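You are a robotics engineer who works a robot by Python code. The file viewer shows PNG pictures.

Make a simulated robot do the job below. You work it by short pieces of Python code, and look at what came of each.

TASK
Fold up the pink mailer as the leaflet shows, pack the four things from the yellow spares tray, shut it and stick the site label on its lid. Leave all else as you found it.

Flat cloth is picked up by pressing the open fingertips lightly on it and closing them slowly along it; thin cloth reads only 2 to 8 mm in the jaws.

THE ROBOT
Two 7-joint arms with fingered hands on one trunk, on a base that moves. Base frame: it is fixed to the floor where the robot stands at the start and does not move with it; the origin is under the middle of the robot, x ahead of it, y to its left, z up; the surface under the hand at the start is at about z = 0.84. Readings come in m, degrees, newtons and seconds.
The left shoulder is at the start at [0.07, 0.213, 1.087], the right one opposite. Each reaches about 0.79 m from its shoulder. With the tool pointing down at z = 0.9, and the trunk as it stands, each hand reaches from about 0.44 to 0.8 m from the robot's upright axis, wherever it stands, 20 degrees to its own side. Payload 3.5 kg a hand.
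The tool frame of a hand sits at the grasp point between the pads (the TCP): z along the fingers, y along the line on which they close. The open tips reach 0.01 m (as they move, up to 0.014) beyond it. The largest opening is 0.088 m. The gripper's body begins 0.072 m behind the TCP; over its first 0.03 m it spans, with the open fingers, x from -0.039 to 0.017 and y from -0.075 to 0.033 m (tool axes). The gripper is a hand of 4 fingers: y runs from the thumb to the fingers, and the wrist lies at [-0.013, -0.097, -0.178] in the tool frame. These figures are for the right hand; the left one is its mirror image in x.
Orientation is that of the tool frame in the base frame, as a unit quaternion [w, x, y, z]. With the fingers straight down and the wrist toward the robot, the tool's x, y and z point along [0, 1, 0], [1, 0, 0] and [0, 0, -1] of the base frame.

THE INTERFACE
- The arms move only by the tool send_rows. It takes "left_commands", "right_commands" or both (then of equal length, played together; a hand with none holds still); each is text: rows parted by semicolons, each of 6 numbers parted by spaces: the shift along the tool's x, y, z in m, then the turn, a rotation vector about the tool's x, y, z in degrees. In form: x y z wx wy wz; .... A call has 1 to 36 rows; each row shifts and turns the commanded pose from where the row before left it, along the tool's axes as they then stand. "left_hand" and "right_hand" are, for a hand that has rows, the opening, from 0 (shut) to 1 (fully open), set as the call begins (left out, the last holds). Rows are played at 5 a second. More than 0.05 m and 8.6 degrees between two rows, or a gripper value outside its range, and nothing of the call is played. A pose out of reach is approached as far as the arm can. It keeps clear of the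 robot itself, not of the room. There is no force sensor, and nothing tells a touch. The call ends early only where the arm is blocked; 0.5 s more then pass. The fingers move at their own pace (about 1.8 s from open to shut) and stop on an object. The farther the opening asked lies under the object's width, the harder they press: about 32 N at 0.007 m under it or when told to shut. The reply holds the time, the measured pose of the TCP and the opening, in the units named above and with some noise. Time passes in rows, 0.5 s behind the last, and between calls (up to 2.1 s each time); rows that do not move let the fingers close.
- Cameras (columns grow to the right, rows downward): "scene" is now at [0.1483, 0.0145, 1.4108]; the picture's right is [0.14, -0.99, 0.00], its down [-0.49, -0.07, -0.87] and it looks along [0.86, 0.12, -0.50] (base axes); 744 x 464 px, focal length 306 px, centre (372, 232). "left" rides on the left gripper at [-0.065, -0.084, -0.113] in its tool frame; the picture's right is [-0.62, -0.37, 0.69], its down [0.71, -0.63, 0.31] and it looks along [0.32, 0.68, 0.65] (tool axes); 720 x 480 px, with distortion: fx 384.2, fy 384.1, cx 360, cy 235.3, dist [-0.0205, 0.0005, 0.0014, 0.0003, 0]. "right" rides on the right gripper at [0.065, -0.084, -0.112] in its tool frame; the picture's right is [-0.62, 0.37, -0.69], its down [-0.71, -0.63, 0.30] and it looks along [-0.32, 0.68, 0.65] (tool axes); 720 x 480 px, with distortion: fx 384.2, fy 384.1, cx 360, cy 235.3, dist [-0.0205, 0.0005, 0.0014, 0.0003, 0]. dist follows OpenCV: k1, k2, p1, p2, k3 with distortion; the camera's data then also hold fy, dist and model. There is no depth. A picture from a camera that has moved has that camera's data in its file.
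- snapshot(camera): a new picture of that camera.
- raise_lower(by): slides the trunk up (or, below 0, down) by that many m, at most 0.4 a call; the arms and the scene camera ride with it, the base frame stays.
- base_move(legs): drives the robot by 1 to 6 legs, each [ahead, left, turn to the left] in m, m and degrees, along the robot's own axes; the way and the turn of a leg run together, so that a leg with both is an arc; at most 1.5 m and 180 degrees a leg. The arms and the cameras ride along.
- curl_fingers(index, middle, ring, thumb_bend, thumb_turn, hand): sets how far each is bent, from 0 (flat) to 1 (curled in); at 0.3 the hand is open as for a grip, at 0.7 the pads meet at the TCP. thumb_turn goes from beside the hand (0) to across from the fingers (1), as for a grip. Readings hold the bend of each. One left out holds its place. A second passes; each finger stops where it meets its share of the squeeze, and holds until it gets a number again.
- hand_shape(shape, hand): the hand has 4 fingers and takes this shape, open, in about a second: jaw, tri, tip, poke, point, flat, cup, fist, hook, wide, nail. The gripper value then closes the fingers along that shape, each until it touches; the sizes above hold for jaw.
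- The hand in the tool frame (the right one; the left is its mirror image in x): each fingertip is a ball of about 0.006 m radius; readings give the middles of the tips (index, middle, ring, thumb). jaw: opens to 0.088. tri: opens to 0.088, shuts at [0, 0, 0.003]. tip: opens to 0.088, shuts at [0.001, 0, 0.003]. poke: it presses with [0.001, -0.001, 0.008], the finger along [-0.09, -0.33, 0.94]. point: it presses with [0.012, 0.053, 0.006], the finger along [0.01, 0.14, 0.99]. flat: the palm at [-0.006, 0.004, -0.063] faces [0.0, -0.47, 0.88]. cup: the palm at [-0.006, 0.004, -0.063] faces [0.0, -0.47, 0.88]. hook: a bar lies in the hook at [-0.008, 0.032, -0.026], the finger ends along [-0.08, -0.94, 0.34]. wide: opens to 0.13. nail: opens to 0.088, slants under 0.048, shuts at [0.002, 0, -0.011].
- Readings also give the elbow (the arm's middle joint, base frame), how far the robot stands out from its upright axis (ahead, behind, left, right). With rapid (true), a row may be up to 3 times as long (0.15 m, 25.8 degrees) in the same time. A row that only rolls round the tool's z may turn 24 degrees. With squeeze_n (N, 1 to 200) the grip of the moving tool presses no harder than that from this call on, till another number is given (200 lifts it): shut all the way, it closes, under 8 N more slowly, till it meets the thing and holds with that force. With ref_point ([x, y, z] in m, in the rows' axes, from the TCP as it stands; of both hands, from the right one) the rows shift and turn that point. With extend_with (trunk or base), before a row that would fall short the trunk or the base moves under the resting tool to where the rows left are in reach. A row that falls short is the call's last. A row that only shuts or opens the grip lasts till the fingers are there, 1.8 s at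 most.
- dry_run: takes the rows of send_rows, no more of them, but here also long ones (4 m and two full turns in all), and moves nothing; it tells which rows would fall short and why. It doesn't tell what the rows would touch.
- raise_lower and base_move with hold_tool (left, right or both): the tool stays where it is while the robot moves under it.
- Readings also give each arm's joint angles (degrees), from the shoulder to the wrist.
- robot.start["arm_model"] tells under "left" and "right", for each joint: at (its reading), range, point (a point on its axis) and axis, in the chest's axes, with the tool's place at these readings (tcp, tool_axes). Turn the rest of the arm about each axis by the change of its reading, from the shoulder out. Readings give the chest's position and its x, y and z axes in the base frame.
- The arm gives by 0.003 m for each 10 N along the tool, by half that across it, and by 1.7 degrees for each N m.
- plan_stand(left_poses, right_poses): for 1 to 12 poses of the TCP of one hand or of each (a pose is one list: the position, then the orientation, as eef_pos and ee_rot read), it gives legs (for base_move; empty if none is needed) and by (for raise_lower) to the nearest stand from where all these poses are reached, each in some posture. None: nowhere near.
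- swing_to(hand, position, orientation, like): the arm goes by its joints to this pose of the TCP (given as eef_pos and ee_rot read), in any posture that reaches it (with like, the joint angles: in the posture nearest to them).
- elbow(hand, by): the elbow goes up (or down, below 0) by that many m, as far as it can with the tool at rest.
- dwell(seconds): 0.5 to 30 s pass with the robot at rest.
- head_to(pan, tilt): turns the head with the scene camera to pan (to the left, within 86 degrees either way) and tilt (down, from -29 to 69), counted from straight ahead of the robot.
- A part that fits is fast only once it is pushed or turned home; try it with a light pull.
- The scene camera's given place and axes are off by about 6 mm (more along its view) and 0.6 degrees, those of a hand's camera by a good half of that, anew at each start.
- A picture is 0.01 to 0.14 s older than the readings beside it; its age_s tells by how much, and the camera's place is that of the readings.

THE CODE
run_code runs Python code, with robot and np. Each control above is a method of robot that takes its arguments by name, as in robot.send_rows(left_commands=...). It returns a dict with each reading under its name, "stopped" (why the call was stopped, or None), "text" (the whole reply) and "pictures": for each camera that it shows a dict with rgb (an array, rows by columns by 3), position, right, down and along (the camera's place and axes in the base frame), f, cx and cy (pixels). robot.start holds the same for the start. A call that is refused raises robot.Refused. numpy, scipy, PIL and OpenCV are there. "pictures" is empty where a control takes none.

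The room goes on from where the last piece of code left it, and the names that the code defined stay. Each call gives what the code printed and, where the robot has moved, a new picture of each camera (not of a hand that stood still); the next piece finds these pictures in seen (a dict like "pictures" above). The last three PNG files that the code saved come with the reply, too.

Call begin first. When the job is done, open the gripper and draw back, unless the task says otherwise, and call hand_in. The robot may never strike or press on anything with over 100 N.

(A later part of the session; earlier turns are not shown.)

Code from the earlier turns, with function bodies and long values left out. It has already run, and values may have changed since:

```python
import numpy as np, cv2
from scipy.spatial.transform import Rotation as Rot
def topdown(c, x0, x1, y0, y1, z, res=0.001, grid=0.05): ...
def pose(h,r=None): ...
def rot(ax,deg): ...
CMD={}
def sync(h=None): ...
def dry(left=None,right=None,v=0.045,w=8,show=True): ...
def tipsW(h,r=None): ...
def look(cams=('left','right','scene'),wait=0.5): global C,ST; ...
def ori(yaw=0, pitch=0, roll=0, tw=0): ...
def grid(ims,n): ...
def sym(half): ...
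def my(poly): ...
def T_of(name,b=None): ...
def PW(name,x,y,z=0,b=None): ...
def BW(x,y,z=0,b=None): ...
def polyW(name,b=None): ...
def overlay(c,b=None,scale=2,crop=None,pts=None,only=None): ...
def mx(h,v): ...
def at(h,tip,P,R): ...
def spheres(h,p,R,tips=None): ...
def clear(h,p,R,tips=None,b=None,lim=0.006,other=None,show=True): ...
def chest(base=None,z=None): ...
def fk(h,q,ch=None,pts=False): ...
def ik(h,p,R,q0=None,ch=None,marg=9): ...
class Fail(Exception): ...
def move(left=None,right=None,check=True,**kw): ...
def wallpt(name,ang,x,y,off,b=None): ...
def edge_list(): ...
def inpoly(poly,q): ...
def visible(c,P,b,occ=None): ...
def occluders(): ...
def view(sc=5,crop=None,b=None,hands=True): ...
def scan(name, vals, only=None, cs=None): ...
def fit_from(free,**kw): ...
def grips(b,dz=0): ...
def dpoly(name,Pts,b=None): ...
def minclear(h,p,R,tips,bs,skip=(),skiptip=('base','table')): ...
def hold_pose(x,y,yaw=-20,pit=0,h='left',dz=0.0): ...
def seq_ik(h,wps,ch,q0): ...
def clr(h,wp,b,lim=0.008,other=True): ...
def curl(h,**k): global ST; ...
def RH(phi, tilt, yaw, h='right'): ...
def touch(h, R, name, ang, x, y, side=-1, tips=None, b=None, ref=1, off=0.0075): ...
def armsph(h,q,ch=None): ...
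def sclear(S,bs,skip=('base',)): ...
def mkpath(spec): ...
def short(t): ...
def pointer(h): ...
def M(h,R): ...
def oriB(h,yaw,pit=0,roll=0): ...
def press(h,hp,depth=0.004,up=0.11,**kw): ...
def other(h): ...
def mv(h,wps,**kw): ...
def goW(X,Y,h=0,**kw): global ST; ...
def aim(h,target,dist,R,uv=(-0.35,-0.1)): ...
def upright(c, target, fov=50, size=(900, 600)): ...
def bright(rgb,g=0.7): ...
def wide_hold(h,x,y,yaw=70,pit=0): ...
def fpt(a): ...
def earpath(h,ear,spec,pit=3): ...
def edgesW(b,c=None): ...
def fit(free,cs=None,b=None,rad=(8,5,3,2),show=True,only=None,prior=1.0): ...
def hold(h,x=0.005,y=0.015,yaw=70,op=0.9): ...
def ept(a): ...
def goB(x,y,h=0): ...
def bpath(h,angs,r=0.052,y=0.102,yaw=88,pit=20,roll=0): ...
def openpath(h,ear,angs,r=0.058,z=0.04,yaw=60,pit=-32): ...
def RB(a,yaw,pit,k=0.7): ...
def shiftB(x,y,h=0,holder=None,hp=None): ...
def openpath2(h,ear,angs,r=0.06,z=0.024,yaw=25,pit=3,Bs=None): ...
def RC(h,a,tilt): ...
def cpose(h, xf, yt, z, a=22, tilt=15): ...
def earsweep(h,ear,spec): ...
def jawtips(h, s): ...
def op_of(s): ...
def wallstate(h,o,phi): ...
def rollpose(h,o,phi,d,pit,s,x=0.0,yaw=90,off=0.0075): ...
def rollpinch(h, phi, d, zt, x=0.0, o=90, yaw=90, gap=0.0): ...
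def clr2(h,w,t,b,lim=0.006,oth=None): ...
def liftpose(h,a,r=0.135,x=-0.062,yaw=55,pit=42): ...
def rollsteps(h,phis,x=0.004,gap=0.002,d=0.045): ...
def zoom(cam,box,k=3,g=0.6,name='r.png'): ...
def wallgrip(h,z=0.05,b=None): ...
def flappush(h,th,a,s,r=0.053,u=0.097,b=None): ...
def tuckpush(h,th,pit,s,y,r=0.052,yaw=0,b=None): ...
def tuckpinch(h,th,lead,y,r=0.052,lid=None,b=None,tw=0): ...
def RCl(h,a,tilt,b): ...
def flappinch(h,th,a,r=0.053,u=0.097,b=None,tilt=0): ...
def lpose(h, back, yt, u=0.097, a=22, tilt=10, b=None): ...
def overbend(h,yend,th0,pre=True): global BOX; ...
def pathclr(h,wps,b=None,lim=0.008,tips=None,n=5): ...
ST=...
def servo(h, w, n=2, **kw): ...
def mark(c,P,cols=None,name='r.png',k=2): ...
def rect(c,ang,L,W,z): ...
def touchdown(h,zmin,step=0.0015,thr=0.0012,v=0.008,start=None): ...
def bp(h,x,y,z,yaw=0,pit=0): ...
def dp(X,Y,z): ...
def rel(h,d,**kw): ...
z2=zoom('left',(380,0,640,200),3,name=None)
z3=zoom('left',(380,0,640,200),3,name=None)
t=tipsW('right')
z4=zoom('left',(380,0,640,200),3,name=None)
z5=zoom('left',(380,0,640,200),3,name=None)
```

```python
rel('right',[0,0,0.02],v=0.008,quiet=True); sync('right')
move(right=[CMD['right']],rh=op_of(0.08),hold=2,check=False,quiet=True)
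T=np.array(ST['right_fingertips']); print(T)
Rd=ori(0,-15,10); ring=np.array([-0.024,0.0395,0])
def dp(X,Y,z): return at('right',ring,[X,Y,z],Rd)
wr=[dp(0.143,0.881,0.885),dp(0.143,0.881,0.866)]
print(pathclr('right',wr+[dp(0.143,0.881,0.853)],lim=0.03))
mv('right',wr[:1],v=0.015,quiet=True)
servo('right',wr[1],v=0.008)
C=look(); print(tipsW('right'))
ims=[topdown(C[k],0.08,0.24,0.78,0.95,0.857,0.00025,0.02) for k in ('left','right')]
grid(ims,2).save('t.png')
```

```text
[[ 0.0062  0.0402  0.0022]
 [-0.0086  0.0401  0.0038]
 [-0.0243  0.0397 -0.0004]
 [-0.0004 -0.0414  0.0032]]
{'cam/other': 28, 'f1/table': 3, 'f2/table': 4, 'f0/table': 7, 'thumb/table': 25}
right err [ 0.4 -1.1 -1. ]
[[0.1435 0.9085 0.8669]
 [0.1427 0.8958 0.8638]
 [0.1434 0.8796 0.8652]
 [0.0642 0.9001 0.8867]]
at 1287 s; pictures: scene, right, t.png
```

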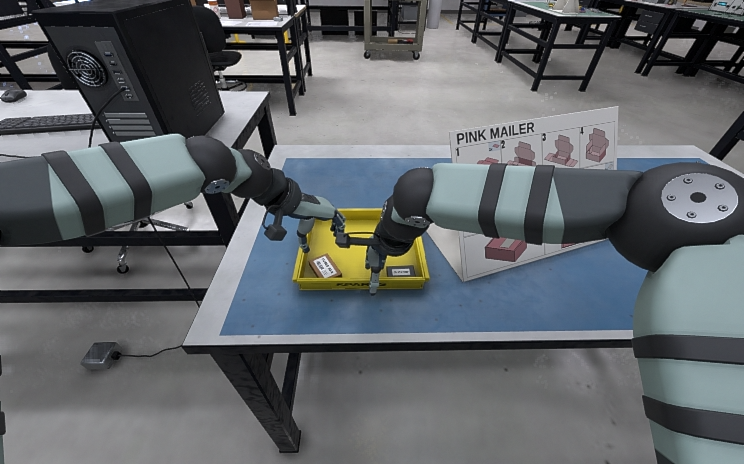

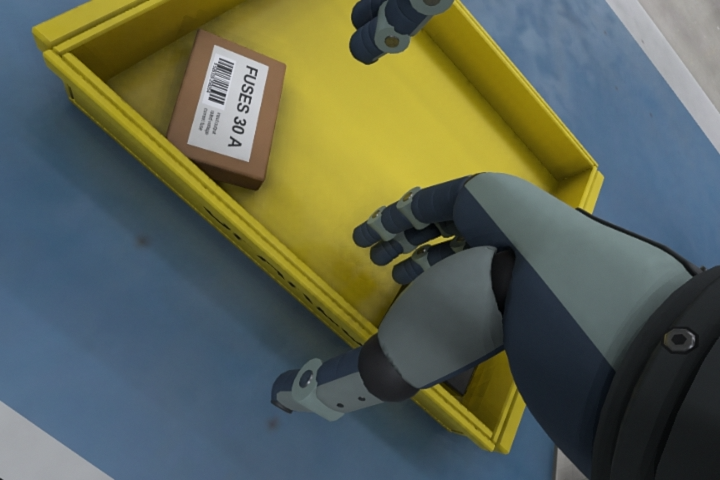

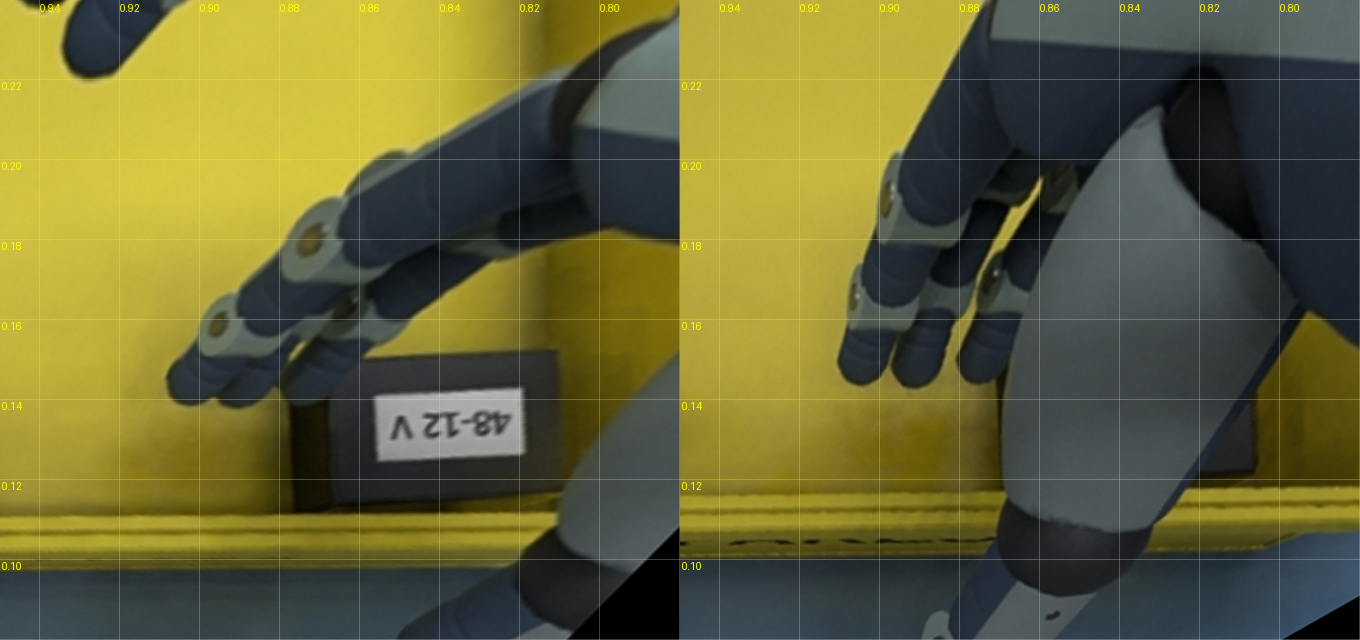

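```python
rel('right',[0,0,-0.0112],v=0.004,quiet=True); print(tipsW('right')[:3])
rel('right',[0.0,-0.006,0],v=0.003,quiet=True,check=False)
rel('right',[0.005,-0.008,0],v=0.002,quiet=True,check=False); print(tipsW('right')[:3])
C=look()
ims=[topdown(C[k],0.08,0.24,0.78,0.95,0.857,0.00025,0.02) for k in ('left','right')]
grid(ims,2).save('t.png')
```

```text
[[0.1434 0.9078 0.8548]
 [0.1426 0.8951 0.8517]
 [0.1433 0.8789 0.8531]]
[[0.1495 0.8936 0.8561]
 [0.1487 0.8808 0.853 ]
 [0.1497 0.8658 0.8539]]
at 1291 s; pictures: scene, right, t.png
```

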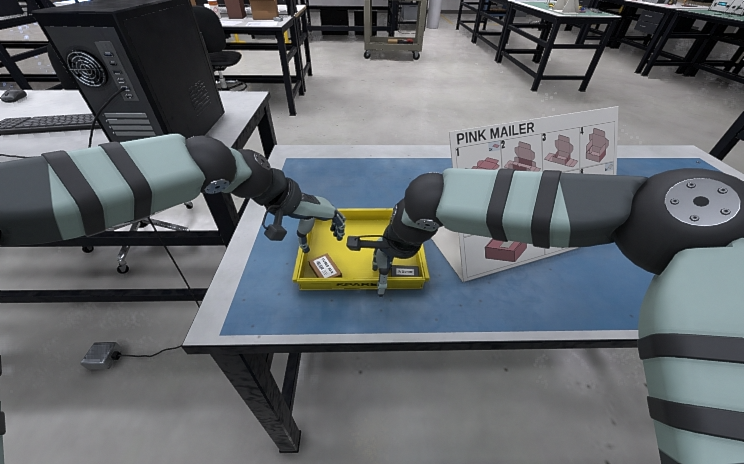

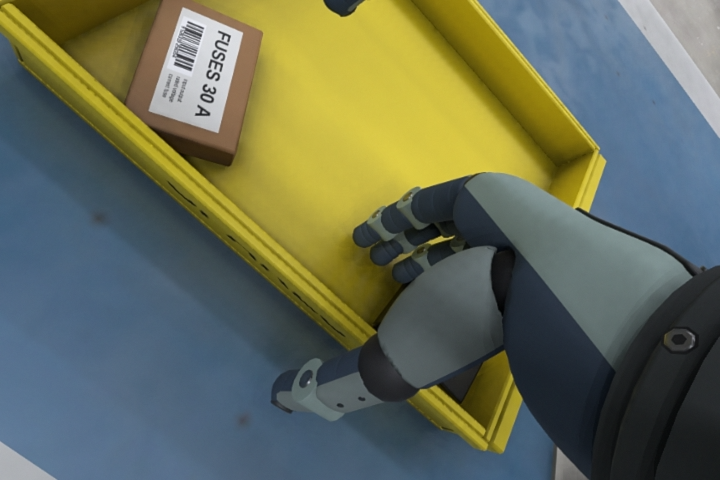

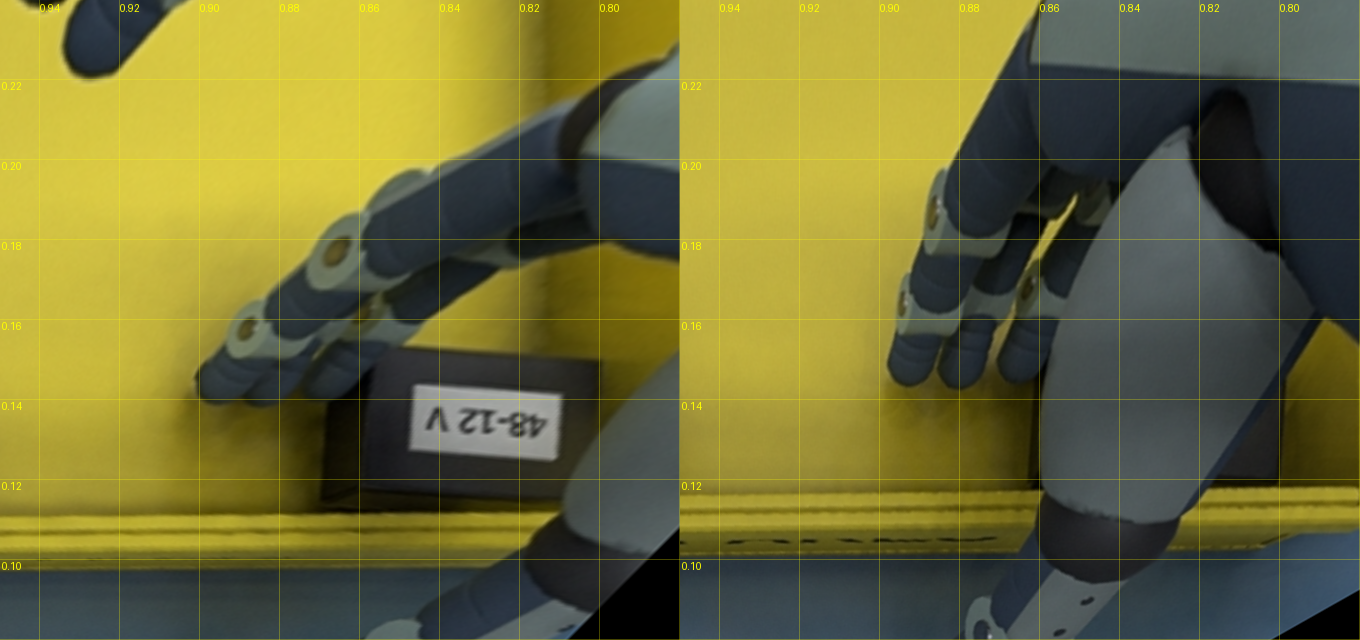

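```python
rel('right',[-0.002,0.008,0.0],v=0.006,quiet=True,check=False)
rel('right',[0,0.004,0.016],v=0.008,quiet=True,check=False)
Rd=ori(0,-5,8); ring=np.array([-0.0235,0.05,0])
def dp(X,Y,z): return at('right',ring,[X,Y,z],Rd)
mv('right',[dp(0.14,0.875,0.875)],v=0.01,rh=1,hold=3,quiet=True)
T=np.array(ST['right_fingertips']); print(T)
servo('right',dp(0.120,0.873,0.856),v=0.008)
print(tipsW('right'))
C=look()
ims=[topdown(C[k],0.08,0.2,0.78,0.95,0.857,0.00025,0.02) for k in ('left','right')]
grid(ims,2).save('t.png')
```

```text
[[ 0.0046  0.0484  0.0036]
 [-0.0083  0.0487  0.0046]
 [-0.0235  0.0502  0.0013]
 [ 0.0003 -0.05    0.0009]]
right at [0.0726 0.8926 0.8646] err mm [ 2.4 -3.1  1. ] deg [-0.1  0.   0.1] open 0.0823
right err [-0.4 -0.3 -1.3]
[[0.1182 0.9008 0.8565]
 [0.1179 0.8884 0.8524]
 [0.1197 0.8729 0.8534]
 [0.0199 0.895  0.8658]]
at 1299 s; pictures: scene, right, t.png
```

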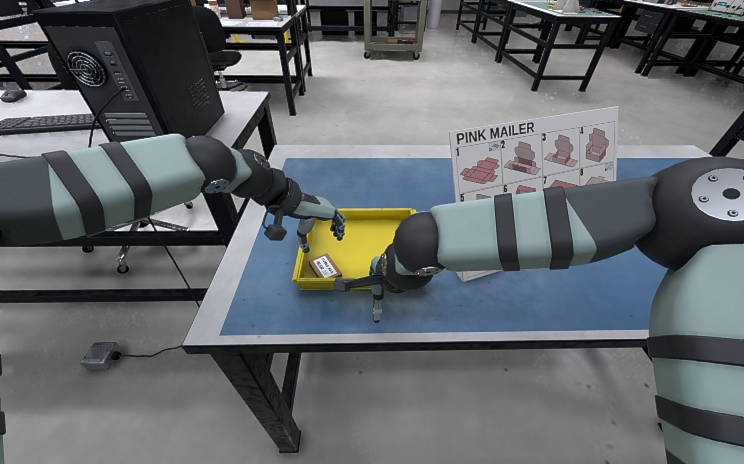

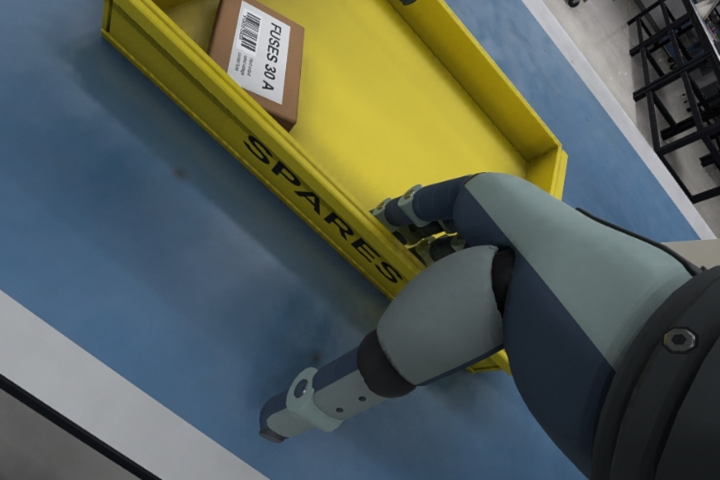

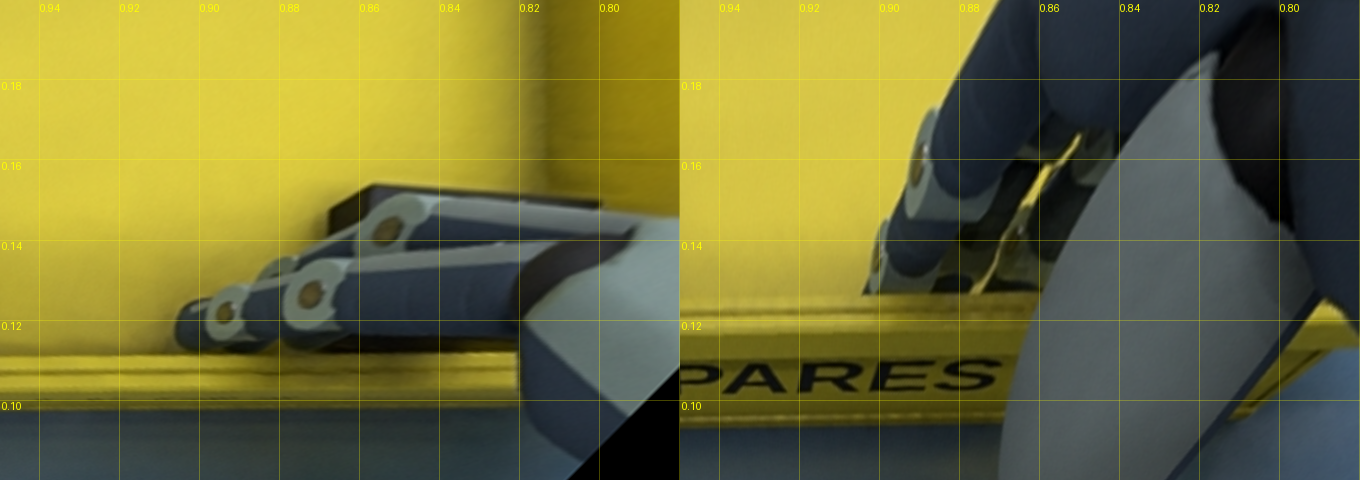

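```python
rel('right',[-0.0055,0,0],v=0.003,quiet=True,check=False); print(tipsW('right')[:3].ravel())
rel('right',[0,-0.0135,0],v=0.003,quiet=True,check=False); print(tipsW('right')[:3].ravel())
rel('right',[0.012,-0.002,0],v=0.002,quiet=True,check=False); print(tipsW('right')[:3].ravel())
C=look()
ims=[topdown(C[k],0.08,0.2,0.78,0.95,0.857,0.00025,0.02) for k in ('left','right')]
grid(ims,2).save('t.png')
```

```text
[0.1137 0.9013 0.8564 0.1128 0.8886 0.8529 0.1146 0.8731 0.8539]
[0.1031 0.8899 0.8575 0.1133 0.8765 0.8542 0.1151 0.861  0.8552]
[0.1258 0.8875 0.8587 0.1259 0.8745 0.8545 0.1278 0.859  0.8555]
at 1306 s; pictures: scene, right, t.png
```

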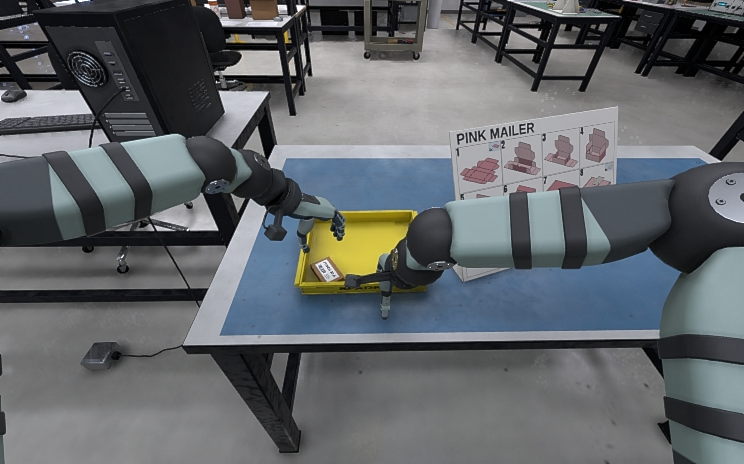

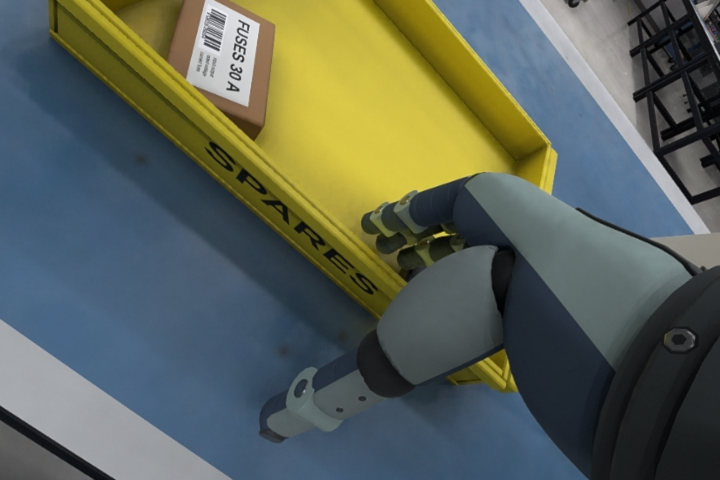

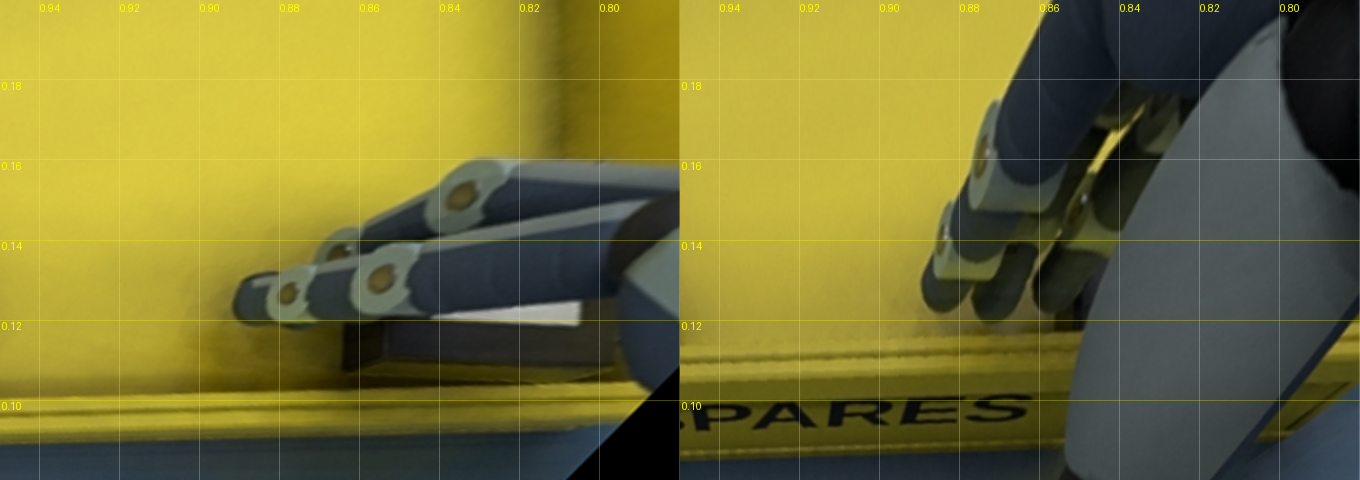

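```python
rel('right',[0,0.006,0.0],v=0.004,quiet=True,check=False)
rel('right',[0,0.003,0.04],v=0.012,quiet=True,check=False)
w=aim('right',[0.125,0.83,0.857],0.19,ori(10,-15),uv=(-0.2,-0.25))
print(w[0]); print(pathclr('right',[w],lim=0.03))
mv('right',[w],v=0.02)
C=look()
ims=[topdown(C[k],0.07,0.2,0.77,0.95,0.857,0.00025,0.02) for k in ('left','right')]
grid(ims,2).save('t.png'); print(C['left']['position'],C['right']['position'])
```

```text
[0.088  0.7609 0.8883]
{'f0/table': 24, 'f1/table': 22, 'f2/table': 25}
left at [0.1515 0.9956 0.9284] err mm [ 2.5 -2.4 -1.6] deg [-0.1 -0.2  0.2] open 0.0545
right at [0.0917 0.762  0.894 ] err mm [3.7 1.1 5.7] deg [ 0.2 -0.6  1. ] open 0.0826
[0.0523 1.0319 1.0397] [0.0222 0.8152 1.0348]
at 1311 s; pictures: scene, right, t.png
```

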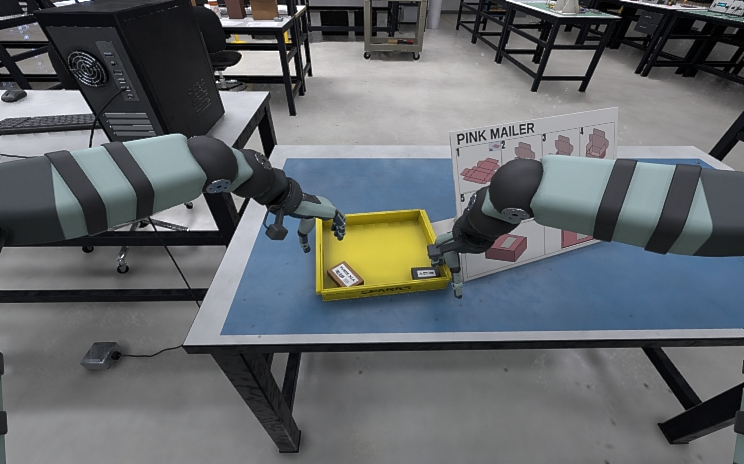

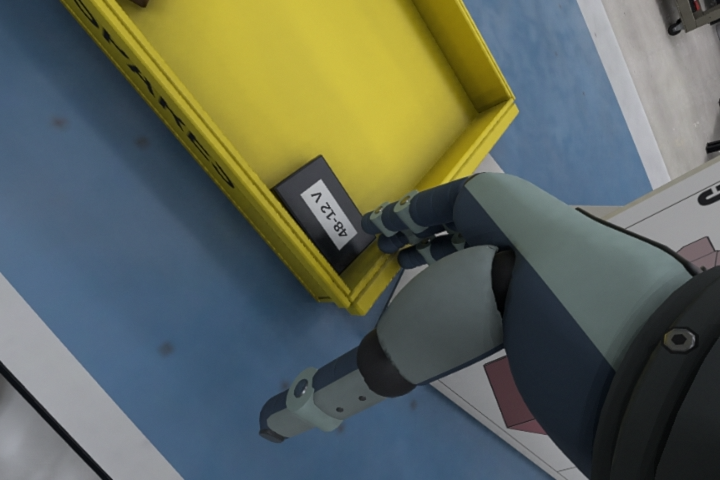

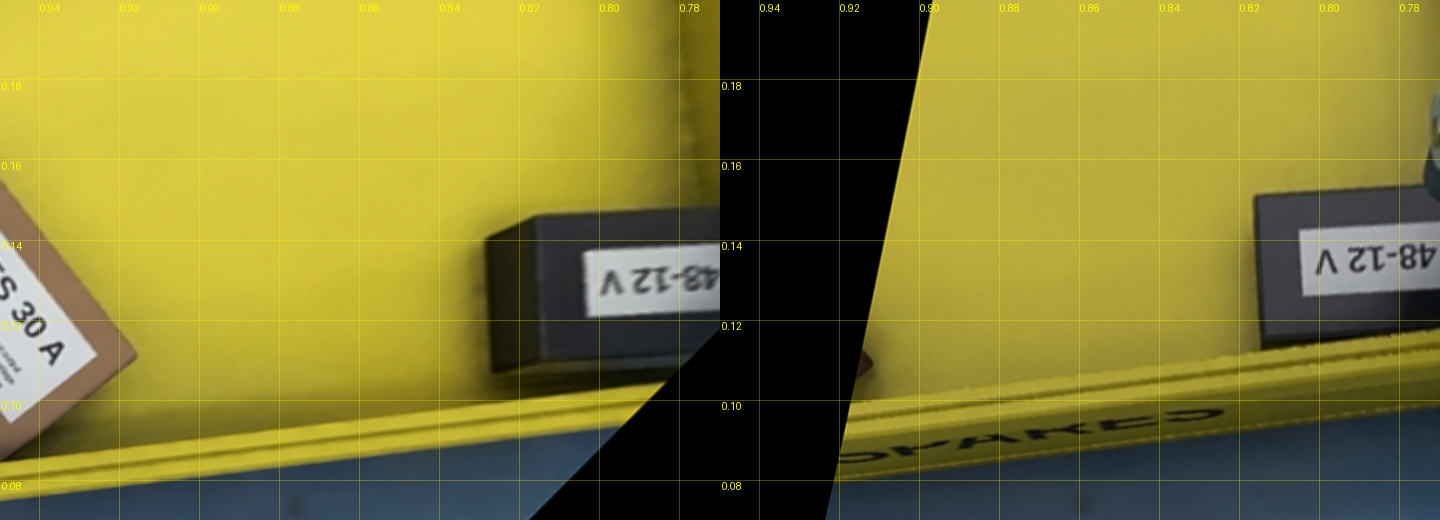

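```python
rel('right',[0,0,0.05],v=0.01)
rel('right',[-0.04,0.0,0.02],v=0.02)
C=look()
ims=[topdown(C[k],0.05,0.37,0.70,1.08,0.875,0.0006,0.02) for k in ('scene','left','right')]
grid(ims,3).save('t.png')
```

```text
left at [0.1509 0.9965 0.9299] err mm [ 1.9 -1.5 -0.1] deg [-0.1 -0.2  0. ] open 0.0545
right at [0.0891 0.7593 0.9409] err mm [ 1.  -1.6  2.6] deg [-0.2  0.1  0. ] open 0.0829
left at [0.1508 0.9966 0.9303] err mm [ 1.8 -1.4  0.3] deg [ 0.  -0.3  0.2] open 0.0545
right at [0.0484 0.7594 0.9596] err mm [ 0.3 -1.5  1.3] deg [-0.2  0.   0. ] open 0.0829
at 1315 s; pictures: scene, right, t.png
```

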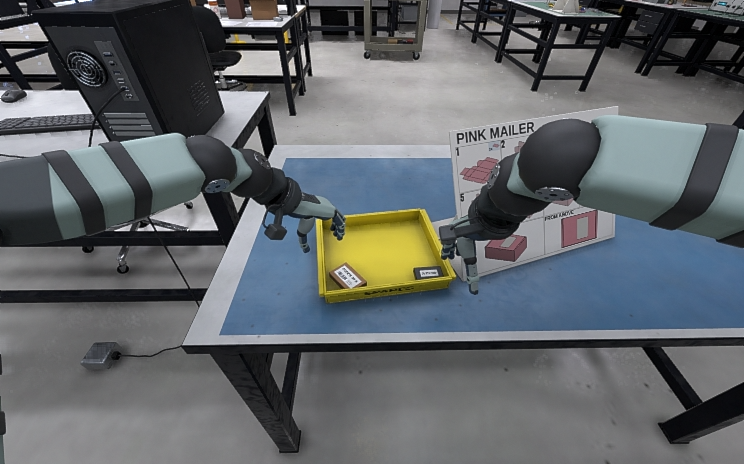

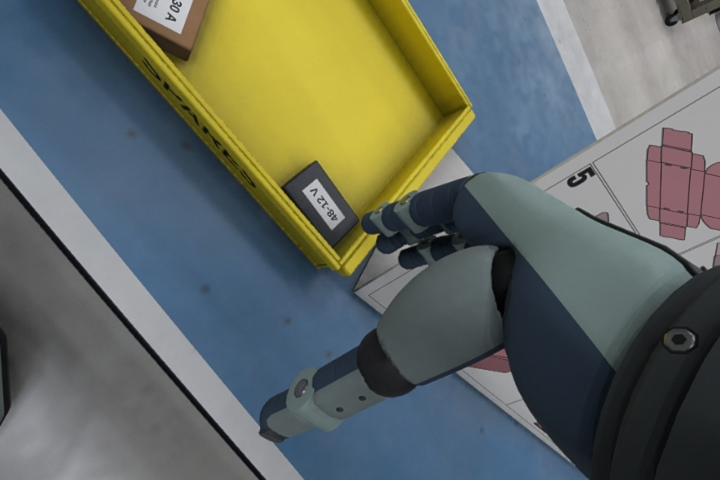

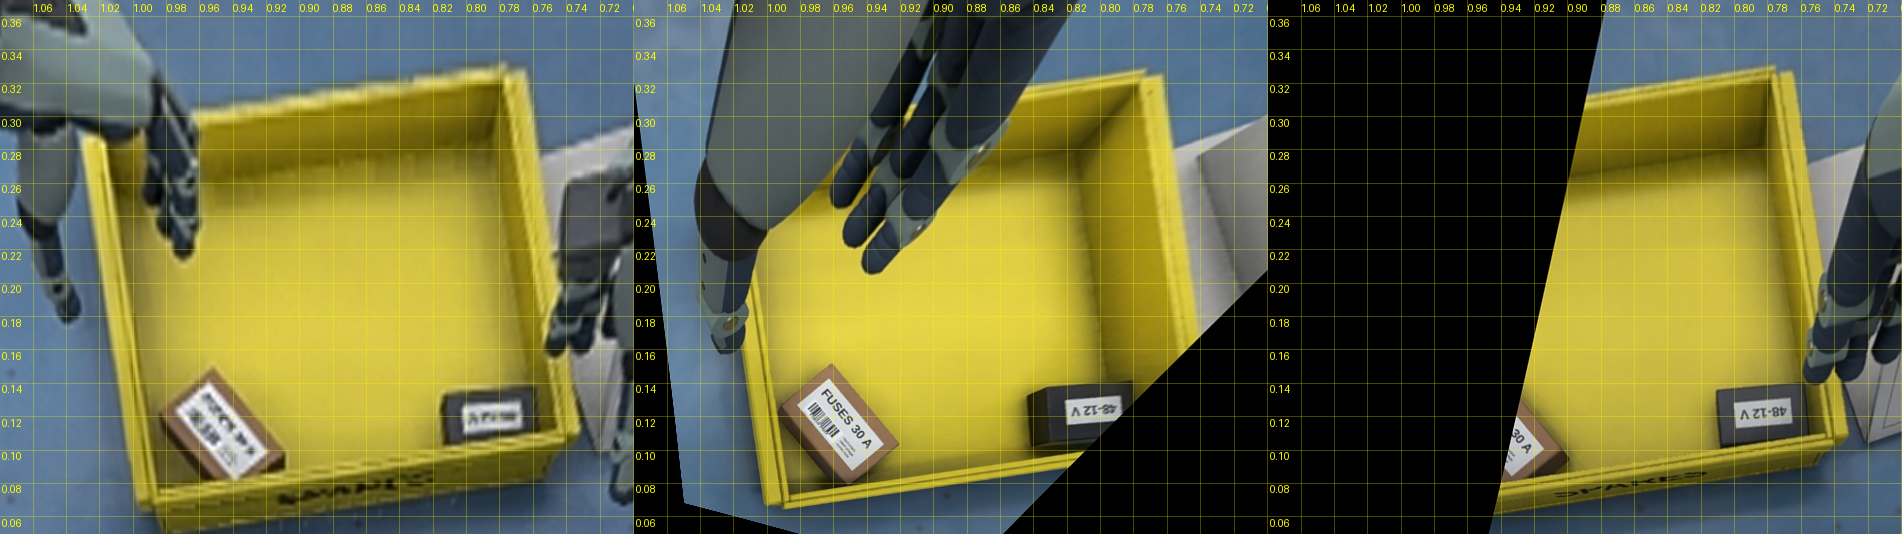

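```python
mv('right',[(np.array([0.02,0.76,0.98]),ori(10,-5))],v=0.02,quiet=True)
th0=8.5; cFL=np.array([0.073,0.988,0]); 
def traypt(c,th,u,v,z): return c+rot('z',th)@np.array([u,v,0])+[0,0,z]
g0=(traypt(cFL,th0,0.115,0.004,0.868),ori(-90+th0,0)); g1=(traypt(np.array([0.107,1.044,0]),0,0.115,0.004,0.868),ori(-90,0))
print(g0[0],g1[0])
wl=[(g0[0]+[0,0,0.06],g0[1]),g0,g1]
print(dry(left=wl,show=False)['text'][:400])
```

```text
[0.1861 1.009  0.868 ] [0.222 1.048 0.868]
every row is in reach
left fingertips at the last pose, as now bent (base frame): [[1.695, 0.198, 0.864], [1.694, 0.184, 0.864], [1.691, 0.171, 0.867], [1.762, 0.184, 0.865]]
at 1316 s; pictures: scene, right
```

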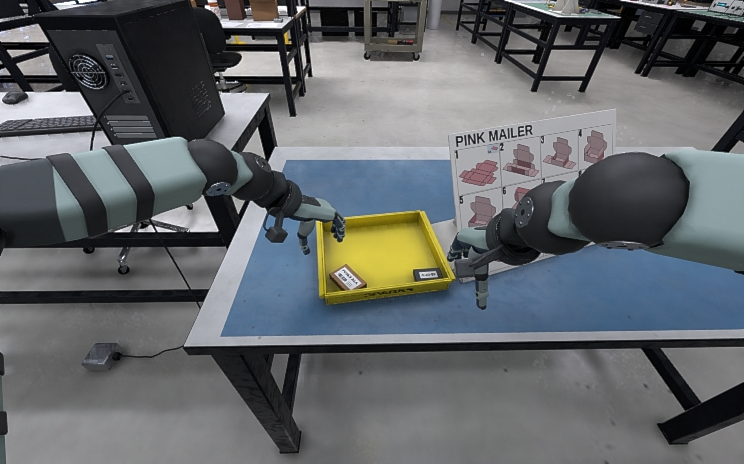

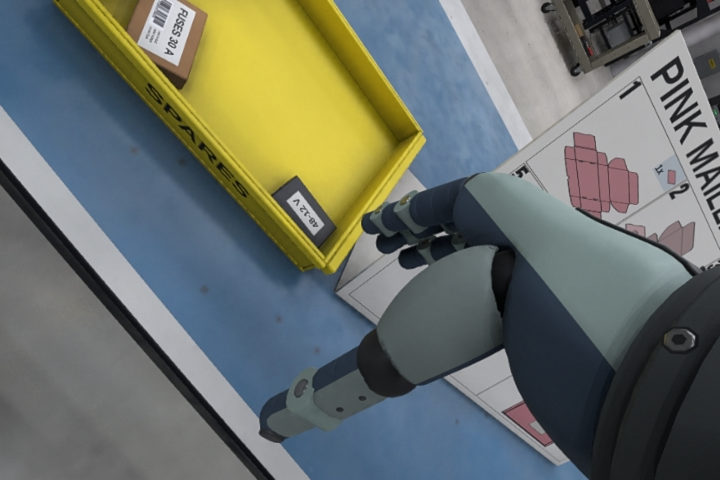

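```python
mv('left',[wl[0]],v=0.02,lh=op_of(0.05),quiet=True)
servo('left',(g0[0]+[0,0,0.022],g0[1]),v=0.012)
C=look(); print(tipsW('left'))
mark(C['left'],[t-[0,0,t[2]-0.875] for t in tipsW('left')],name='t.png')
```

```text
left err [ 0.6 -0.2  0.5]
[[0.1857 0.9847 0.8859]
 [0.1994 0.9863 0.8874]
 [0.213  0.9888 0.8895]
 [0.1837 1.0356 0.8874]]
at 1320 s; pictures: scene, left, t.png
```

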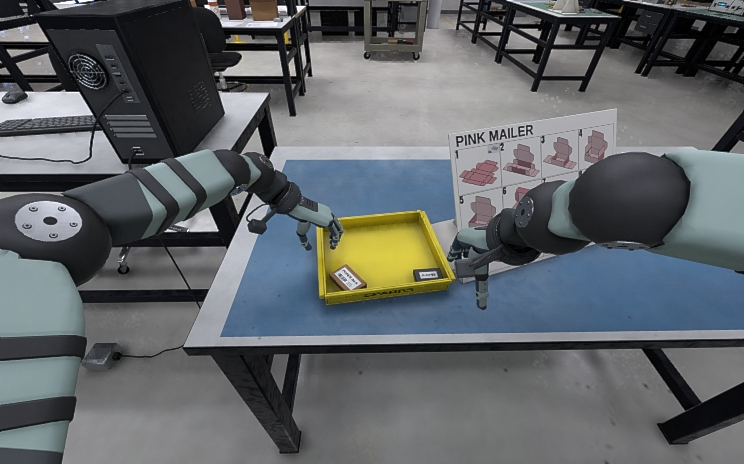

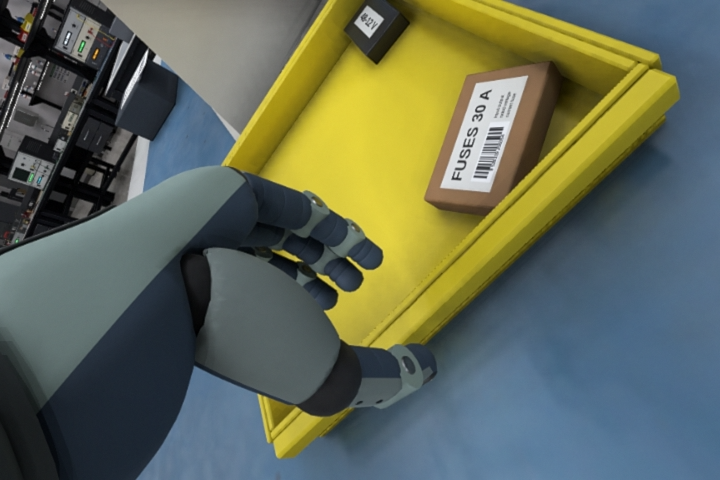

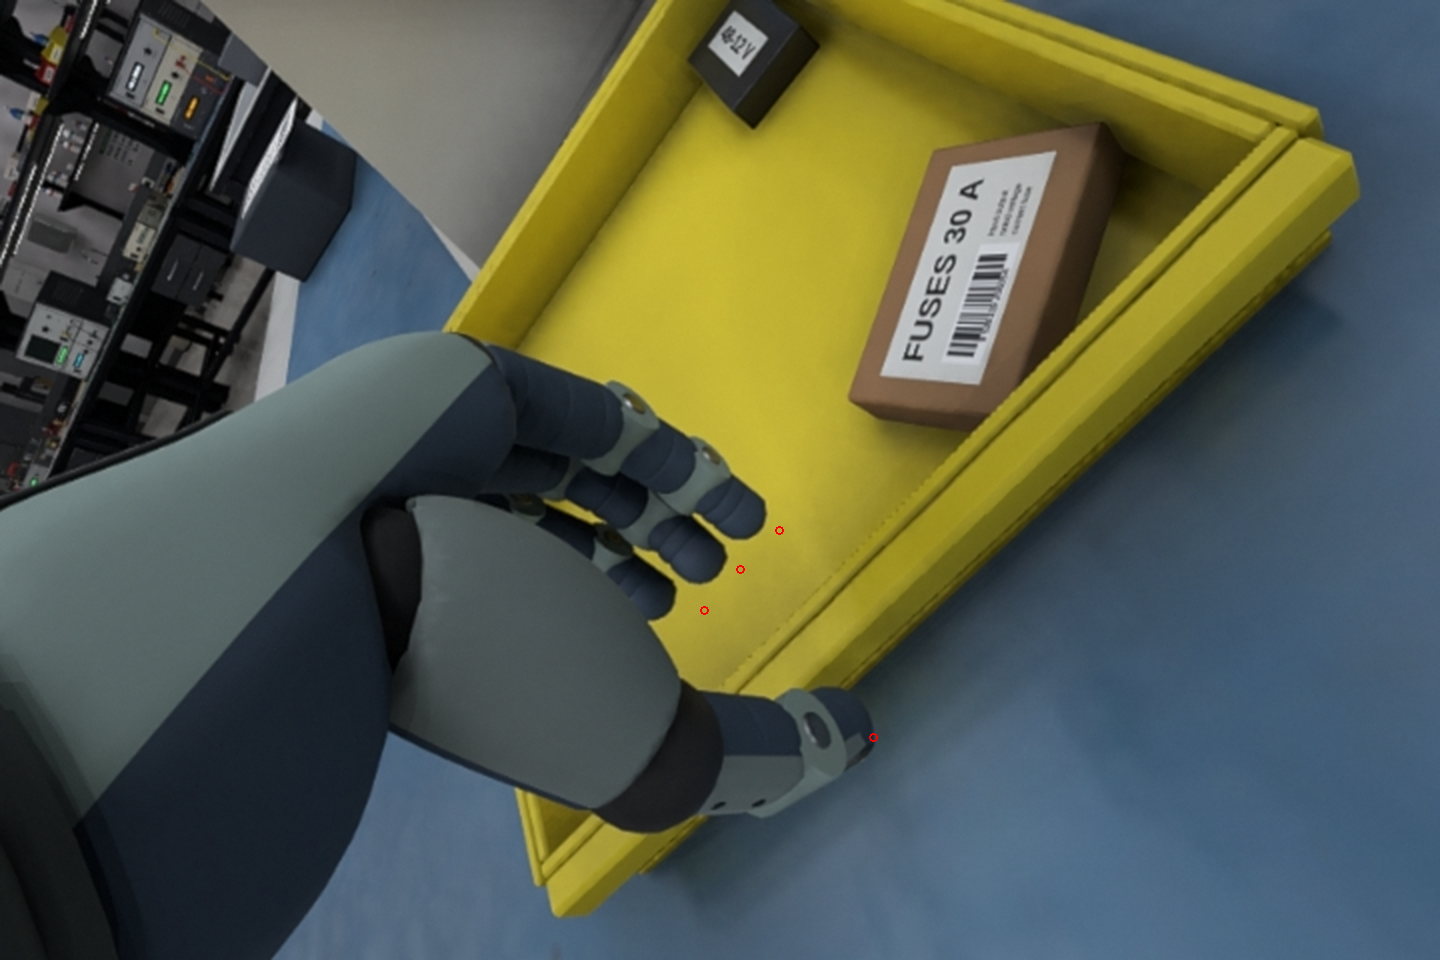

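```python
rel('left',[0,0.002,-0.019],v=0.008,quiet=True)
move(left=[CMD['left']],lh=0,hold=7,squeeze_n=12,check=False); print(ST['left_fingertips'])
p,R=CMD['left']; Q=rot('z',-th0); tgt=(np.array([0.107,1.044,0])+Q@(p-cFL),Q@R)
mv('left',[tgt],v=0.005,w=1)
C=look()
ims=[topdown(C[k],0.05,0.37,0.72,1.10,0.875,0.0006,0.02) for k in ('scene','left','right')]
grid(ims,3).save('t.png')
```

```text
left at [0.1864 1.0111 0.8712] err mm [ 0.1 -0.7 -1. ] deg [ 0.1  0.1 -0.2] open 0.0109
[[-0.0046, 0.0104, 0.003], [0.0088, 0.0119, 0.0024], [0.0224, 0.0107, 0.0003], [0.0006, -0.0113, 0.0022]]
left at [0.2241 1.0505 0.8711] err mm [ 1.5 -0.3 -1.1] deg [ 0.2  0.3 -0. ] open 0.0106
right at [0.0201 0.7577 0.9804] err mm [ 0.1 -2.3  0.4] deg [ 0.  -0.1  0.1] open 0.0829
at 1327 s; pictures: scene, left, t.png
```

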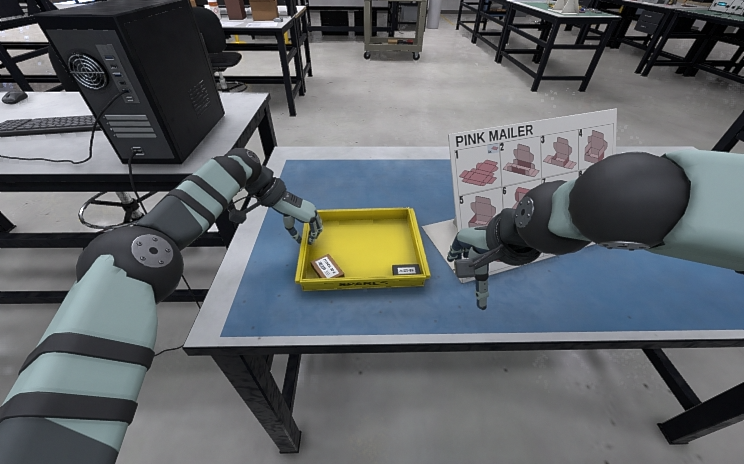

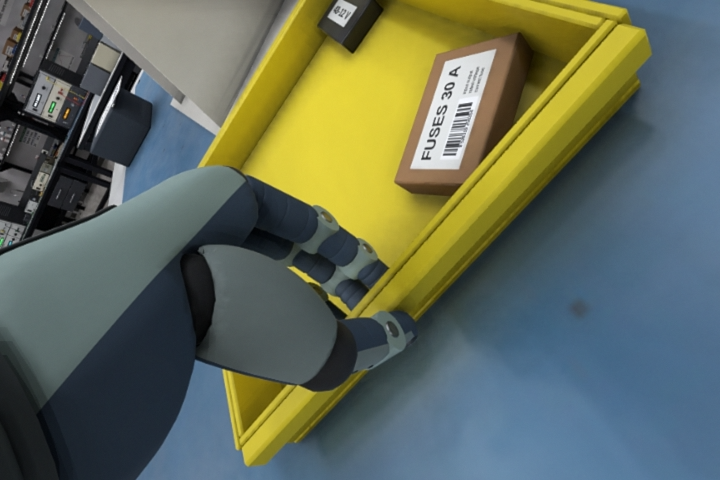

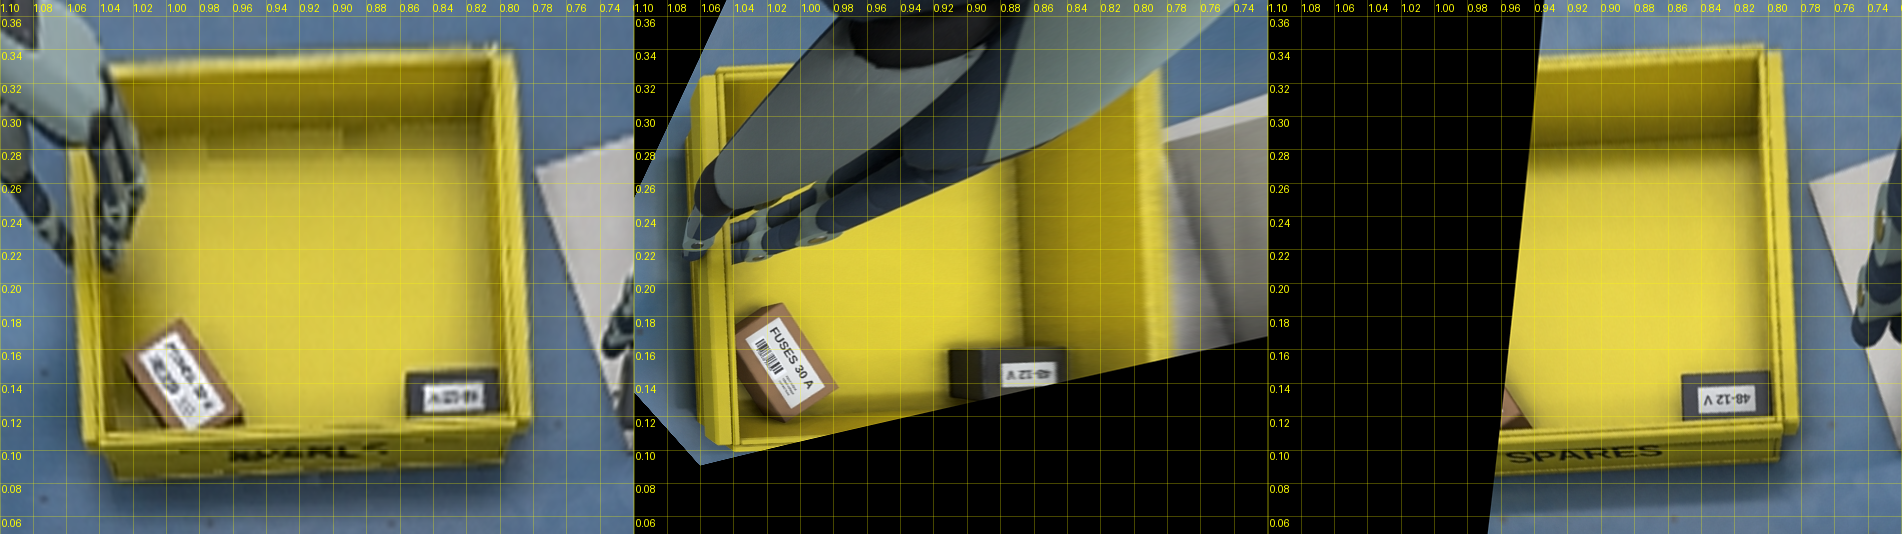

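```python
p,R=CMD['left']; Q=rot('z',-2.2); c=np.array([0.107,1.039,0]); mv('left',[(np.array([0.106,1.044,0])+Q@(p-c),Q@R)],v=0.003,w=0.5,quiet=True)
TRAY=dict(x0=0.107,x1=0.330,y0=0.801,y1=1.044)
def trayclr(h,wps,tips=None,n=8,lim=0.01):
    t=TRAY; bx={'front':([t['x0']-0.008,t['y0']-0.004,0.84],[t['x0'],t['y1']+0.004,0.876]),'back':([t['x1'],t['y0'],0.84],[t['x1']+0.008,t['y1'],0.876]),
      'right':([t['x0'],t['y0']-0.012,0.84],[t['x1'],t['y0'],0.876]),'left':([t['x0'],t['y1'],0.84],[t['x1'],t['y1']+0.012,0.876]),'floor':([t['x0'],t['y0'],0.8],[t['x1'],t['y1'],0.8445]),'table':([0,-0.29,0.7],[0.7,1.26,0.842])}
    out={}; p0,R0=CMD[h]
    a=np.array([0.128,0.725,0.842]); e=np.array([0.128,-0.399,0]); e/=np.linalg.norm(e); nb=np.array([-e[1],e[0],0]); up=np.array([0,0,1.])*np.cos(np.radians(15))+nb*np.sin(np.radians(15)); nn=np.cross(e,up)
    for p,R in wps:
        for s in np.linspace(0,1,n+1)[1:]:
            Q=Rot.from_rotvec(Rot.from_matrix(R@R0.T).as_rotvec()*s).as_matrix()@R0
            for nm,c,r in spheres(h,p0*(1-s)+p*s,Q,tips):
                D={k:np.linalg.norm(np.maximum(np.maximum(np.array(lo)-c,c-np.array(hi)),0))-r for k,(lo,hi) in bx.items()}
                q=np.array([(c-a)@e,(c-a)@up,(c-a)@nn]); D['leaflet']=np.linalg.norm(np.maximum(np.maximum(-q,q-[0.42,0.28,0]),0))-r
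                for k,d in D.items():
                    if d<(lim if k!='leaflet' else 0.03): out[nm+'/'+k]=min(out.get(nm+'/'+k,99),round(d*1000))
        p0,R0=p,R
    return out
Rd=ori(0,0,0); 
def dp(X,Y,z): return at('right',np.array([-0.002,0.0485,0.004]),[X,Y,z],Rd)
wr=[dp(0.13,0.80,0.96),dp(0.13,0.80,0.92)]
print(trayclr('right',wr),pathclr('right',wr,lim=0.03))
mv('right',wr,v=0.02)
C=look()
ims=[topdown(C[k],0.08,0.2,0.77,0.92,0.857,0.00025,0.02) for k in ('left','right')]
grid(ims,2).save('t.png'); print(C['left']['position'],C['right']['position'])
```

```text
{} {}
left at [0.2234 1.0513 0.8726] err mm [ 1.4 -0.1  0.4] deg [ 0.1 -0.1 -0.1] open 0.0102
right at [0.083  0.8007 0.925 ] err mm [ 1.5 -1.3  1. ] deg [0.  0.  0.1] open 0.0829
[0.1621 1.1358 0.9832] [-0.0088  0.8675  1.0453]
at 1332 s; pictures: scene, right, t.png
```

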